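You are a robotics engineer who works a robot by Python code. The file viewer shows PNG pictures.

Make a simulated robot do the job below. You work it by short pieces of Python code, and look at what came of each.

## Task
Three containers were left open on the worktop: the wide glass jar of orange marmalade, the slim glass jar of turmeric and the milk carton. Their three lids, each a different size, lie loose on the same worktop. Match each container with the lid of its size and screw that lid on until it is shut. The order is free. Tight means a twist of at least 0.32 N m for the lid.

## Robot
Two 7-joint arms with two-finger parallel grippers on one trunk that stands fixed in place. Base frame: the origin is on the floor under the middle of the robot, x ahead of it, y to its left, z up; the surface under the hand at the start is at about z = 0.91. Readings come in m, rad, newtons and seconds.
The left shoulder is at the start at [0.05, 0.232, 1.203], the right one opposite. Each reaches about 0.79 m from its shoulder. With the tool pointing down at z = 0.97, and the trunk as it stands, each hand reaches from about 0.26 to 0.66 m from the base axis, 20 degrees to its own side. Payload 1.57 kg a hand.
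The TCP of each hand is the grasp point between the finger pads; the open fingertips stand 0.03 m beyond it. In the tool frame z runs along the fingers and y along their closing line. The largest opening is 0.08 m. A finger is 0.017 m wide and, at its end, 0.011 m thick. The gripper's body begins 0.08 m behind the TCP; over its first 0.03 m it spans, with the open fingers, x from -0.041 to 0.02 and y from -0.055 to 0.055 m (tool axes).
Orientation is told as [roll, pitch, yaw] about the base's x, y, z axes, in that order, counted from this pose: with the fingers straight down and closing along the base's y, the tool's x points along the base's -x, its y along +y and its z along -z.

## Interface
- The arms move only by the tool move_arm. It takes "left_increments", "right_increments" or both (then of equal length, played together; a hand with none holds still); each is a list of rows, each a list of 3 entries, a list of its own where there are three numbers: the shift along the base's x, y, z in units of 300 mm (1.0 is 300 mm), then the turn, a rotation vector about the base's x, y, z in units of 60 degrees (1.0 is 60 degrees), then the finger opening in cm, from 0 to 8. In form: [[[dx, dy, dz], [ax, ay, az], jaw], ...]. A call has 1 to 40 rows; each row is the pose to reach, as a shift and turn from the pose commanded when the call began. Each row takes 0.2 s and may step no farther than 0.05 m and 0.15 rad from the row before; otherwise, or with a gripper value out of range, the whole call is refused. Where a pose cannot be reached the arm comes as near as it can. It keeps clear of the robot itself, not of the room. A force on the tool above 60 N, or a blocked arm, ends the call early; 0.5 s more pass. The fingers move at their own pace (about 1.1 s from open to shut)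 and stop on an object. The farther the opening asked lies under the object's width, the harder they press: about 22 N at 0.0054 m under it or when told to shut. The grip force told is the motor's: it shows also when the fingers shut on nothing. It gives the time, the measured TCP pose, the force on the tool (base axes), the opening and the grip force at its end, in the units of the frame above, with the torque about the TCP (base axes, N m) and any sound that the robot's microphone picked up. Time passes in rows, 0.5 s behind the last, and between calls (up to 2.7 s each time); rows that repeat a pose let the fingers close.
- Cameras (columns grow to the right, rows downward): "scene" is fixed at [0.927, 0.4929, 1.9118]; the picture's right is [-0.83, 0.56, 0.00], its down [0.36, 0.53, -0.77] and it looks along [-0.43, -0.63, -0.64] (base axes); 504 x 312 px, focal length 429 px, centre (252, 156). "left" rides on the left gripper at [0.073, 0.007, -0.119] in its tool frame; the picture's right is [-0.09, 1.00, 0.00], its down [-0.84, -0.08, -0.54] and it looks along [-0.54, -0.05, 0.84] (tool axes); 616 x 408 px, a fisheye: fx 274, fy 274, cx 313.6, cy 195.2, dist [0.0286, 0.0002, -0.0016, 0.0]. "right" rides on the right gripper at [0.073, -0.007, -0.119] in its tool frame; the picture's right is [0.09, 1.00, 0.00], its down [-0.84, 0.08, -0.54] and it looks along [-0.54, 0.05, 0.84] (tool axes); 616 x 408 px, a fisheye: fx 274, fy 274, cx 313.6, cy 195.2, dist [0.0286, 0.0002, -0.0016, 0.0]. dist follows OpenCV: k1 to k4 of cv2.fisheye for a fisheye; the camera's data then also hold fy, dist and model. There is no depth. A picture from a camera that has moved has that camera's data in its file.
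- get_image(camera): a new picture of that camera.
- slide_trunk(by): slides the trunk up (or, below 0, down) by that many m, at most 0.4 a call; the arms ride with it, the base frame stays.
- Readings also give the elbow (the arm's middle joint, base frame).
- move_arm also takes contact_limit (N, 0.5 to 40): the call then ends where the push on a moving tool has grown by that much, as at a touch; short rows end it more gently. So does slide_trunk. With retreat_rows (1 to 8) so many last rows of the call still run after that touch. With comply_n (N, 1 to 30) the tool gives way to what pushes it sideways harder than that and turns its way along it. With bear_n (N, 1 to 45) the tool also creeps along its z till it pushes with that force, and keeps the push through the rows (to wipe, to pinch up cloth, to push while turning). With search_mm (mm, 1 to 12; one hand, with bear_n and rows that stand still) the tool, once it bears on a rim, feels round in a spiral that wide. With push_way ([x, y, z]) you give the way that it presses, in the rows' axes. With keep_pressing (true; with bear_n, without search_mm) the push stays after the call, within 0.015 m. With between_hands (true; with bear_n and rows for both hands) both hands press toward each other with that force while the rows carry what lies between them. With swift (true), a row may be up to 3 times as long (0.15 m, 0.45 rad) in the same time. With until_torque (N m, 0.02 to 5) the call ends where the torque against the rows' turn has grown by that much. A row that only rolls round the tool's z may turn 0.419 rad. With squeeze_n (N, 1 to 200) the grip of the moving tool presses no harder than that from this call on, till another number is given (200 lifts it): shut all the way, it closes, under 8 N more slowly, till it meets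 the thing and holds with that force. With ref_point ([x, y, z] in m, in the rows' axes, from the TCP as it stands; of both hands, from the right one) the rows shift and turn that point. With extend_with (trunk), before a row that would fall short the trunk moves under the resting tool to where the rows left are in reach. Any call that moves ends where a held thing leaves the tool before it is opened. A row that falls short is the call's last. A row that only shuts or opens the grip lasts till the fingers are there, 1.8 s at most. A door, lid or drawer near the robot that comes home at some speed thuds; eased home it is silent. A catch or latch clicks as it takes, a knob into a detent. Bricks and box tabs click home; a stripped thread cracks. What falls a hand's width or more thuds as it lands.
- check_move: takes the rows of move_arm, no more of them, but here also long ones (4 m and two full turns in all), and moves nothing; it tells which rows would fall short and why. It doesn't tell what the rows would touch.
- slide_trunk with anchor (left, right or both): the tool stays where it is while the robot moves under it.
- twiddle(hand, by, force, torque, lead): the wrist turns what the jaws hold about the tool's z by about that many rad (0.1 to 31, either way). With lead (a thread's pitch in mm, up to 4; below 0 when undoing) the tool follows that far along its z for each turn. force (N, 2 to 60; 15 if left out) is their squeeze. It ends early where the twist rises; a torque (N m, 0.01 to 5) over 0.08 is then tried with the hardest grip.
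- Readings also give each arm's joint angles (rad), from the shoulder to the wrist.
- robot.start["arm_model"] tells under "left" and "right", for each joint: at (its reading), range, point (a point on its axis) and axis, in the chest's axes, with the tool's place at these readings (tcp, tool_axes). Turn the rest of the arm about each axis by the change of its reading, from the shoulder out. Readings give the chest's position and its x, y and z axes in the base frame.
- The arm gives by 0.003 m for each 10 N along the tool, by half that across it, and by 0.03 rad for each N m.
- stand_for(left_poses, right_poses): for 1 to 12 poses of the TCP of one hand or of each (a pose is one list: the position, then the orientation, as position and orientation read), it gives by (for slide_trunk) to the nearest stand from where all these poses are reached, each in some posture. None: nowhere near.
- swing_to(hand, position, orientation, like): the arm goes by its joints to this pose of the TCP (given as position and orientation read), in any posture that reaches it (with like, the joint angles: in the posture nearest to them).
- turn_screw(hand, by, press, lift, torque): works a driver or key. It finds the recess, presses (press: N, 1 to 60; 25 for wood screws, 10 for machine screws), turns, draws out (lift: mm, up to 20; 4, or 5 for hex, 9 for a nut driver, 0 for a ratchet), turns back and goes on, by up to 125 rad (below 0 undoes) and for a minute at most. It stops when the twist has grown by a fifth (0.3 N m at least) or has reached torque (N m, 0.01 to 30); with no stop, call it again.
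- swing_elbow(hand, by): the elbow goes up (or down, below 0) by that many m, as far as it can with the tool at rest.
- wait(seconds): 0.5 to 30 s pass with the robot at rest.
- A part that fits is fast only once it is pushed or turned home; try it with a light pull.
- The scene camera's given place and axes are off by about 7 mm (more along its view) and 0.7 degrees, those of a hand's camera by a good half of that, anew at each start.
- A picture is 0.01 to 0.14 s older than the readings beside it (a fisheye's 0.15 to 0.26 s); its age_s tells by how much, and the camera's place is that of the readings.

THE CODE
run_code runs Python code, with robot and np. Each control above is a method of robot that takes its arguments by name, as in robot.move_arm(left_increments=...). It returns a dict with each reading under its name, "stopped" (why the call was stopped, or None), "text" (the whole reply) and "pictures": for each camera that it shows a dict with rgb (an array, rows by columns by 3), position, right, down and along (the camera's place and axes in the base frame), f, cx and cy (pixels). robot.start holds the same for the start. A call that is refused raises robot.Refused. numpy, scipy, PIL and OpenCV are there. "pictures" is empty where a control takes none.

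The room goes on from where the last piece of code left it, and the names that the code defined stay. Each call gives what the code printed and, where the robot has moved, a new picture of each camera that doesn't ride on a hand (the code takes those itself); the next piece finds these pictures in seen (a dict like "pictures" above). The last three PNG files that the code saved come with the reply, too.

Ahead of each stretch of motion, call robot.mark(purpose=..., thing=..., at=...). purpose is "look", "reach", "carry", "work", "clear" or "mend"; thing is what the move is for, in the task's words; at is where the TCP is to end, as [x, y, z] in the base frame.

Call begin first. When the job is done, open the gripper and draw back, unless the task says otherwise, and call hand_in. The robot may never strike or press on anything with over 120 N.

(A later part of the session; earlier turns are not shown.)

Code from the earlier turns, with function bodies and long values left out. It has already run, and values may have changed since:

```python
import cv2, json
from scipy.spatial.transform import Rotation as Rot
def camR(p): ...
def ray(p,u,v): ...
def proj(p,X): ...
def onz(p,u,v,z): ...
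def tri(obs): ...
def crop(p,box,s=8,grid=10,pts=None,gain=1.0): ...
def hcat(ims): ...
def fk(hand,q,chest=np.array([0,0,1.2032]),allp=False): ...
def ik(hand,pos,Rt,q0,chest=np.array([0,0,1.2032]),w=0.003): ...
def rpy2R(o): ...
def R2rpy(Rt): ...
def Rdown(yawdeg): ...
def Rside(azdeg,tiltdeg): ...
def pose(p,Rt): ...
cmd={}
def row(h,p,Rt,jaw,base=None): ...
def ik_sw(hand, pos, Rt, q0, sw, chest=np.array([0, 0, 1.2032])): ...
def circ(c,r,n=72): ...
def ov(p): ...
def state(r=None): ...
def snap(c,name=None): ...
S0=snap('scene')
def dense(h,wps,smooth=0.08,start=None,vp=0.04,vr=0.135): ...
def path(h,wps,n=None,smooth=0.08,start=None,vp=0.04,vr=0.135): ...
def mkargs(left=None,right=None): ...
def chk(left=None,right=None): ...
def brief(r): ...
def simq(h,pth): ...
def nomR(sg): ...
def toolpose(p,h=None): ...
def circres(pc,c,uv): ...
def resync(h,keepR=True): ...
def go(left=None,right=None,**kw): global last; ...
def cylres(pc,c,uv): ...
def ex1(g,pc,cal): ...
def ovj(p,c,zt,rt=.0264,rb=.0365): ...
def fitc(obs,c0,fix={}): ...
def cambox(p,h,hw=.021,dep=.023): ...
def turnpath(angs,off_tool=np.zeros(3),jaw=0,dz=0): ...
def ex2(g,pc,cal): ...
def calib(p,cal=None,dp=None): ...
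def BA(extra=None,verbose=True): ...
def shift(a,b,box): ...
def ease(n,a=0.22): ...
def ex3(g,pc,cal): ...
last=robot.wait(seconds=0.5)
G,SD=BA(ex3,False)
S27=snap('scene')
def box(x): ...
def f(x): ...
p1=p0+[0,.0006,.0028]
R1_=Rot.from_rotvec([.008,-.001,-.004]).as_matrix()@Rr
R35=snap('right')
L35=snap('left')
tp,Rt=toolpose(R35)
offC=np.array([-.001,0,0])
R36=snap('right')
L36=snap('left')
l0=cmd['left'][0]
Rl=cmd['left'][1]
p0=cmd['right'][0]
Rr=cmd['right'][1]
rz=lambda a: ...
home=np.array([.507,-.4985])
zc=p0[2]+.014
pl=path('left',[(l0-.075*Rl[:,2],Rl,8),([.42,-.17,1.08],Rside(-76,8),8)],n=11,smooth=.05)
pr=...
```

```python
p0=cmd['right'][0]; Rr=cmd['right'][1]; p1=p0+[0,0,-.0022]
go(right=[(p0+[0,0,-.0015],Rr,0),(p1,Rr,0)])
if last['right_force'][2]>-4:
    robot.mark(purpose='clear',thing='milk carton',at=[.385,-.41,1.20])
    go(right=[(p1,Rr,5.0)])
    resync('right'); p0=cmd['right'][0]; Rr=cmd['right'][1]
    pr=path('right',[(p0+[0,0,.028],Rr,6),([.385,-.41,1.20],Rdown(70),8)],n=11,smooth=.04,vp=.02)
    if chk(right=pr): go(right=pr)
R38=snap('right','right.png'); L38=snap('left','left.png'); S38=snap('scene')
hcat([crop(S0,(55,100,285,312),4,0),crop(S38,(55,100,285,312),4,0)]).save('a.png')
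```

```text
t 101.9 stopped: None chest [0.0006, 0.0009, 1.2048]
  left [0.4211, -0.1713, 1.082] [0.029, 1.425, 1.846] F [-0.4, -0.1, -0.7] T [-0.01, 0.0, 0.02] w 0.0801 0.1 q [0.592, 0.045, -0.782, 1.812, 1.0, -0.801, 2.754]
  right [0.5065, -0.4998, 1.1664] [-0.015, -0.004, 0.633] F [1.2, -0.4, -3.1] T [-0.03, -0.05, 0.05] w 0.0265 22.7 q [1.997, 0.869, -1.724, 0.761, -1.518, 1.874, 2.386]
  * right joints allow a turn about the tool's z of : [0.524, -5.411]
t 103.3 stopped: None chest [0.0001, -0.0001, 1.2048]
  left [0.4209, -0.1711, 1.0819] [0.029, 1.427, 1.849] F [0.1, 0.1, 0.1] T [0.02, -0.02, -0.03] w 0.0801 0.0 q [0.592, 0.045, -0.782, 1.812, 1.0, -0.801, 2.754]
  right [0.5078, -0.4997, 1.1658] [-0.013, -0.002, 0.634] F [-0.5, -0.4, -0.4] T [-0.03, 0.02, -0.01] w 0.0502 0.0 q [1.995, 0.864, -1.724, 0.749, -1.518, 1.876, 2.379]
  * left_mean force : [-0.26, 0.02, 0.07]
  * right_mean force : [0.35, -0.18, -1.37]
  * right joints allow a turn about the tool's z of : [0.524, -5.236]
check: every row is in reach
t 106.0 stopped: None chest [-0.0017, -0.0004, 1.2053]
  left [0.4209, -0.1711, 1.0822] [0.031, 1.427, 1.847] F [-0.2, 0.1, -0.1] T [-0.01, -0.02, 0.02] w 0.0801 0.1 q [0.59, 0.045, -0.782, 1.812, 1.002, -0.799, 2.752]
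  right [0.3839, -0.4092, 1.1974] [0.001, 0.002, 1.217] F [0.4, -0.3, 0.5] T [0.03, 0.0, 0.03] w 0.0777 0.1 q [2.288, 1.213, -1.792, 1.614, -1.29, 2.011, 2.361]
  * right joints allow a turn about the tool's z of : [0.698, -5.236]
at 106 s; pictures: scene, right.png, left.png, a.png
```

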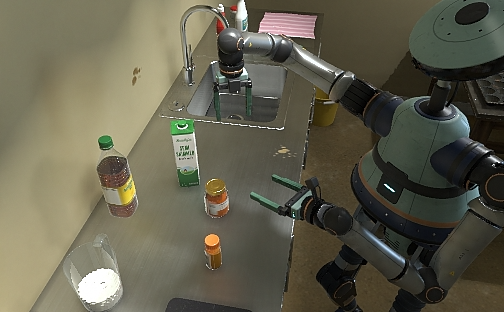

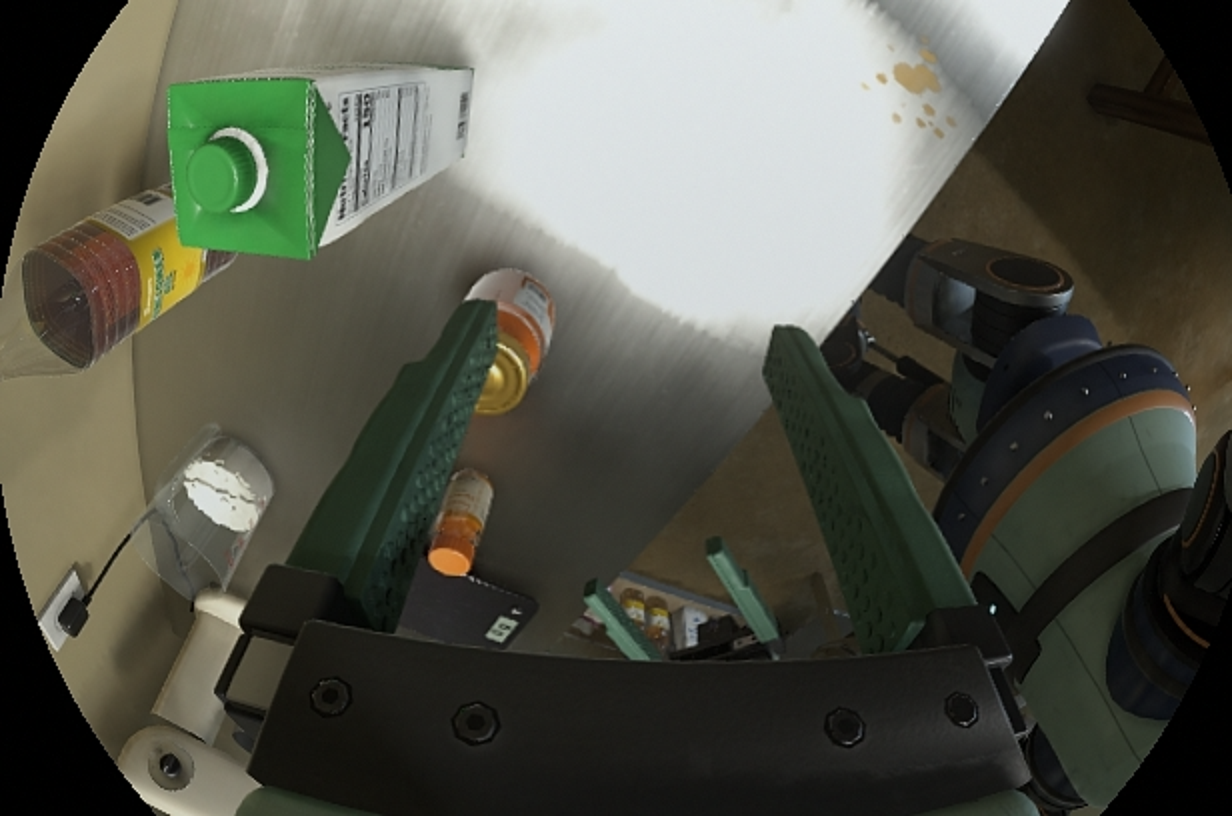

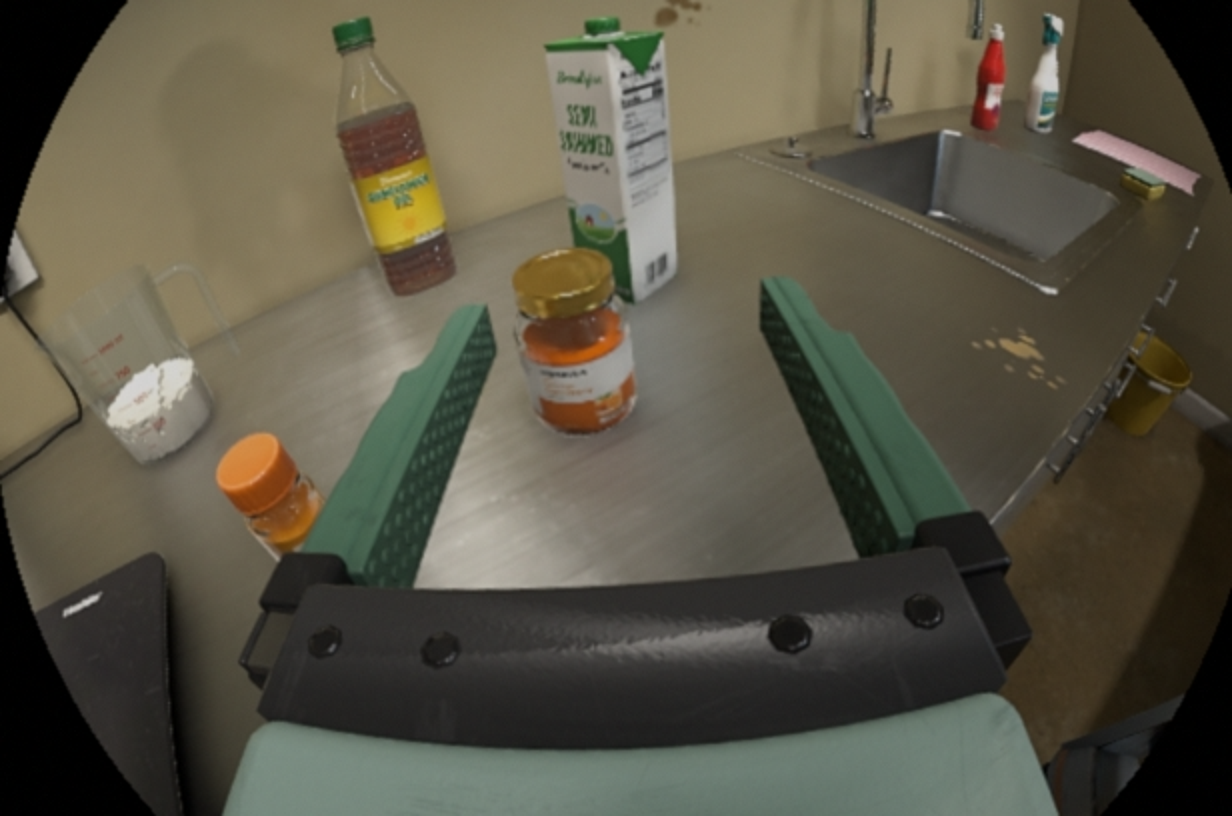

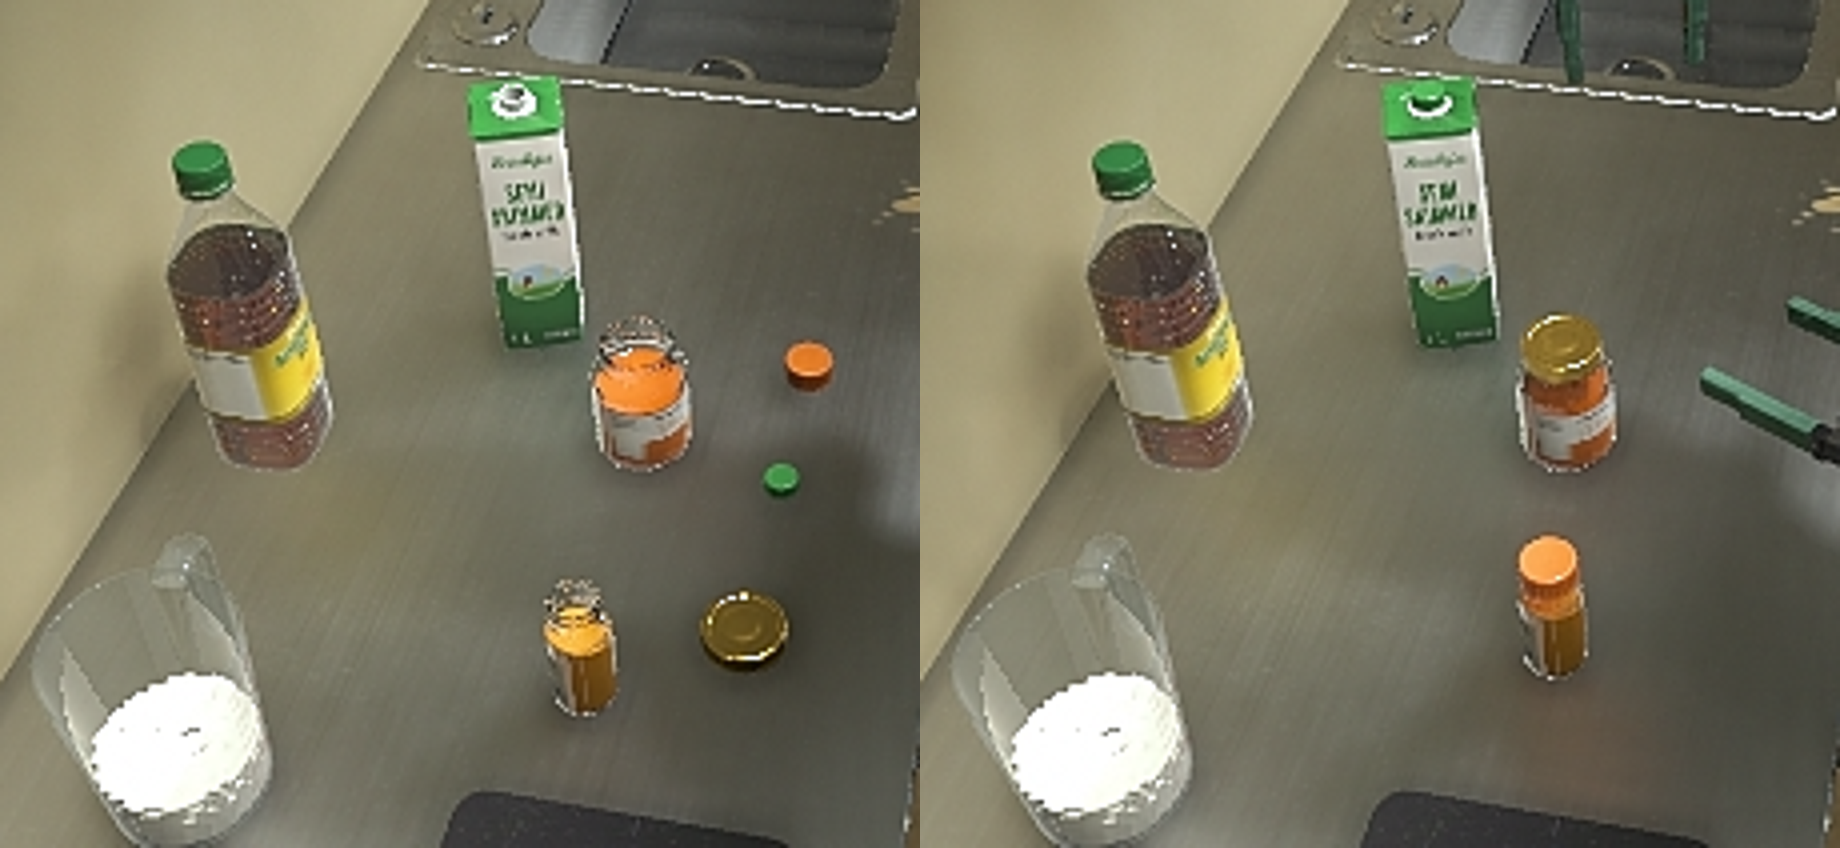

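```python
pc=calib(S0)
def disp(box,z,guess):
    x0,y0,x1,y1=box; g=lambda p:cv2.resize(p['rgb'],None,fx=6,fy=6,interpolation=cv2.INTER_CUBIC)
    A,B=g(S0),g(S38); T=A[y0*6:y1*6,x0*6:x1*6]; X0=(x0+guess[0]-4)*6; Y0=(y0+guess[1]-4)*6
    m=cv2.matchTemplate(B[Y0:Y0+T.shape[0]+48,X0:X0+T.shape[1]+48],T,cv2.TM_CCOEFF_NORMED); j,i=np.unravel_index(m.argmax(),m.shape)
    du,dv=(X0+i)/6-x0,(Y0+j)/6-y0; u,v=(x0+x1)/2,(y0+y1)/2; d=onz(pc,u+du,v+dv,z)-onz(pc,u,v,z); return d,np.linalg.norm(d),m.max()
print('turmeric',disp((190,265,212,281),.92,(12,-9))); print('marmalade',disp((202,203,229,219),.93,(1,0))); print('carton',disp((175,160,202,189),.96,(-1,0)))
```

```text
turmeric (array([-0.0435, -0.0056, -0.    ]), np.float64(0.04385009125464634), np.float32(0.7212912))
marmalade (array([-0.0026,  0.0026,  0.    ]), np.float64(0.00364500125693342), np.float32(0.87861496))
carton (array([ 0.0035, -0.0024,  0.    ]), np.float64(0.004290885251087328), np.float32(0.9352435))
at 106 s; pictures: none, as the robot has not moved
```

Request:
hand_in()

```text
Handed in.
```

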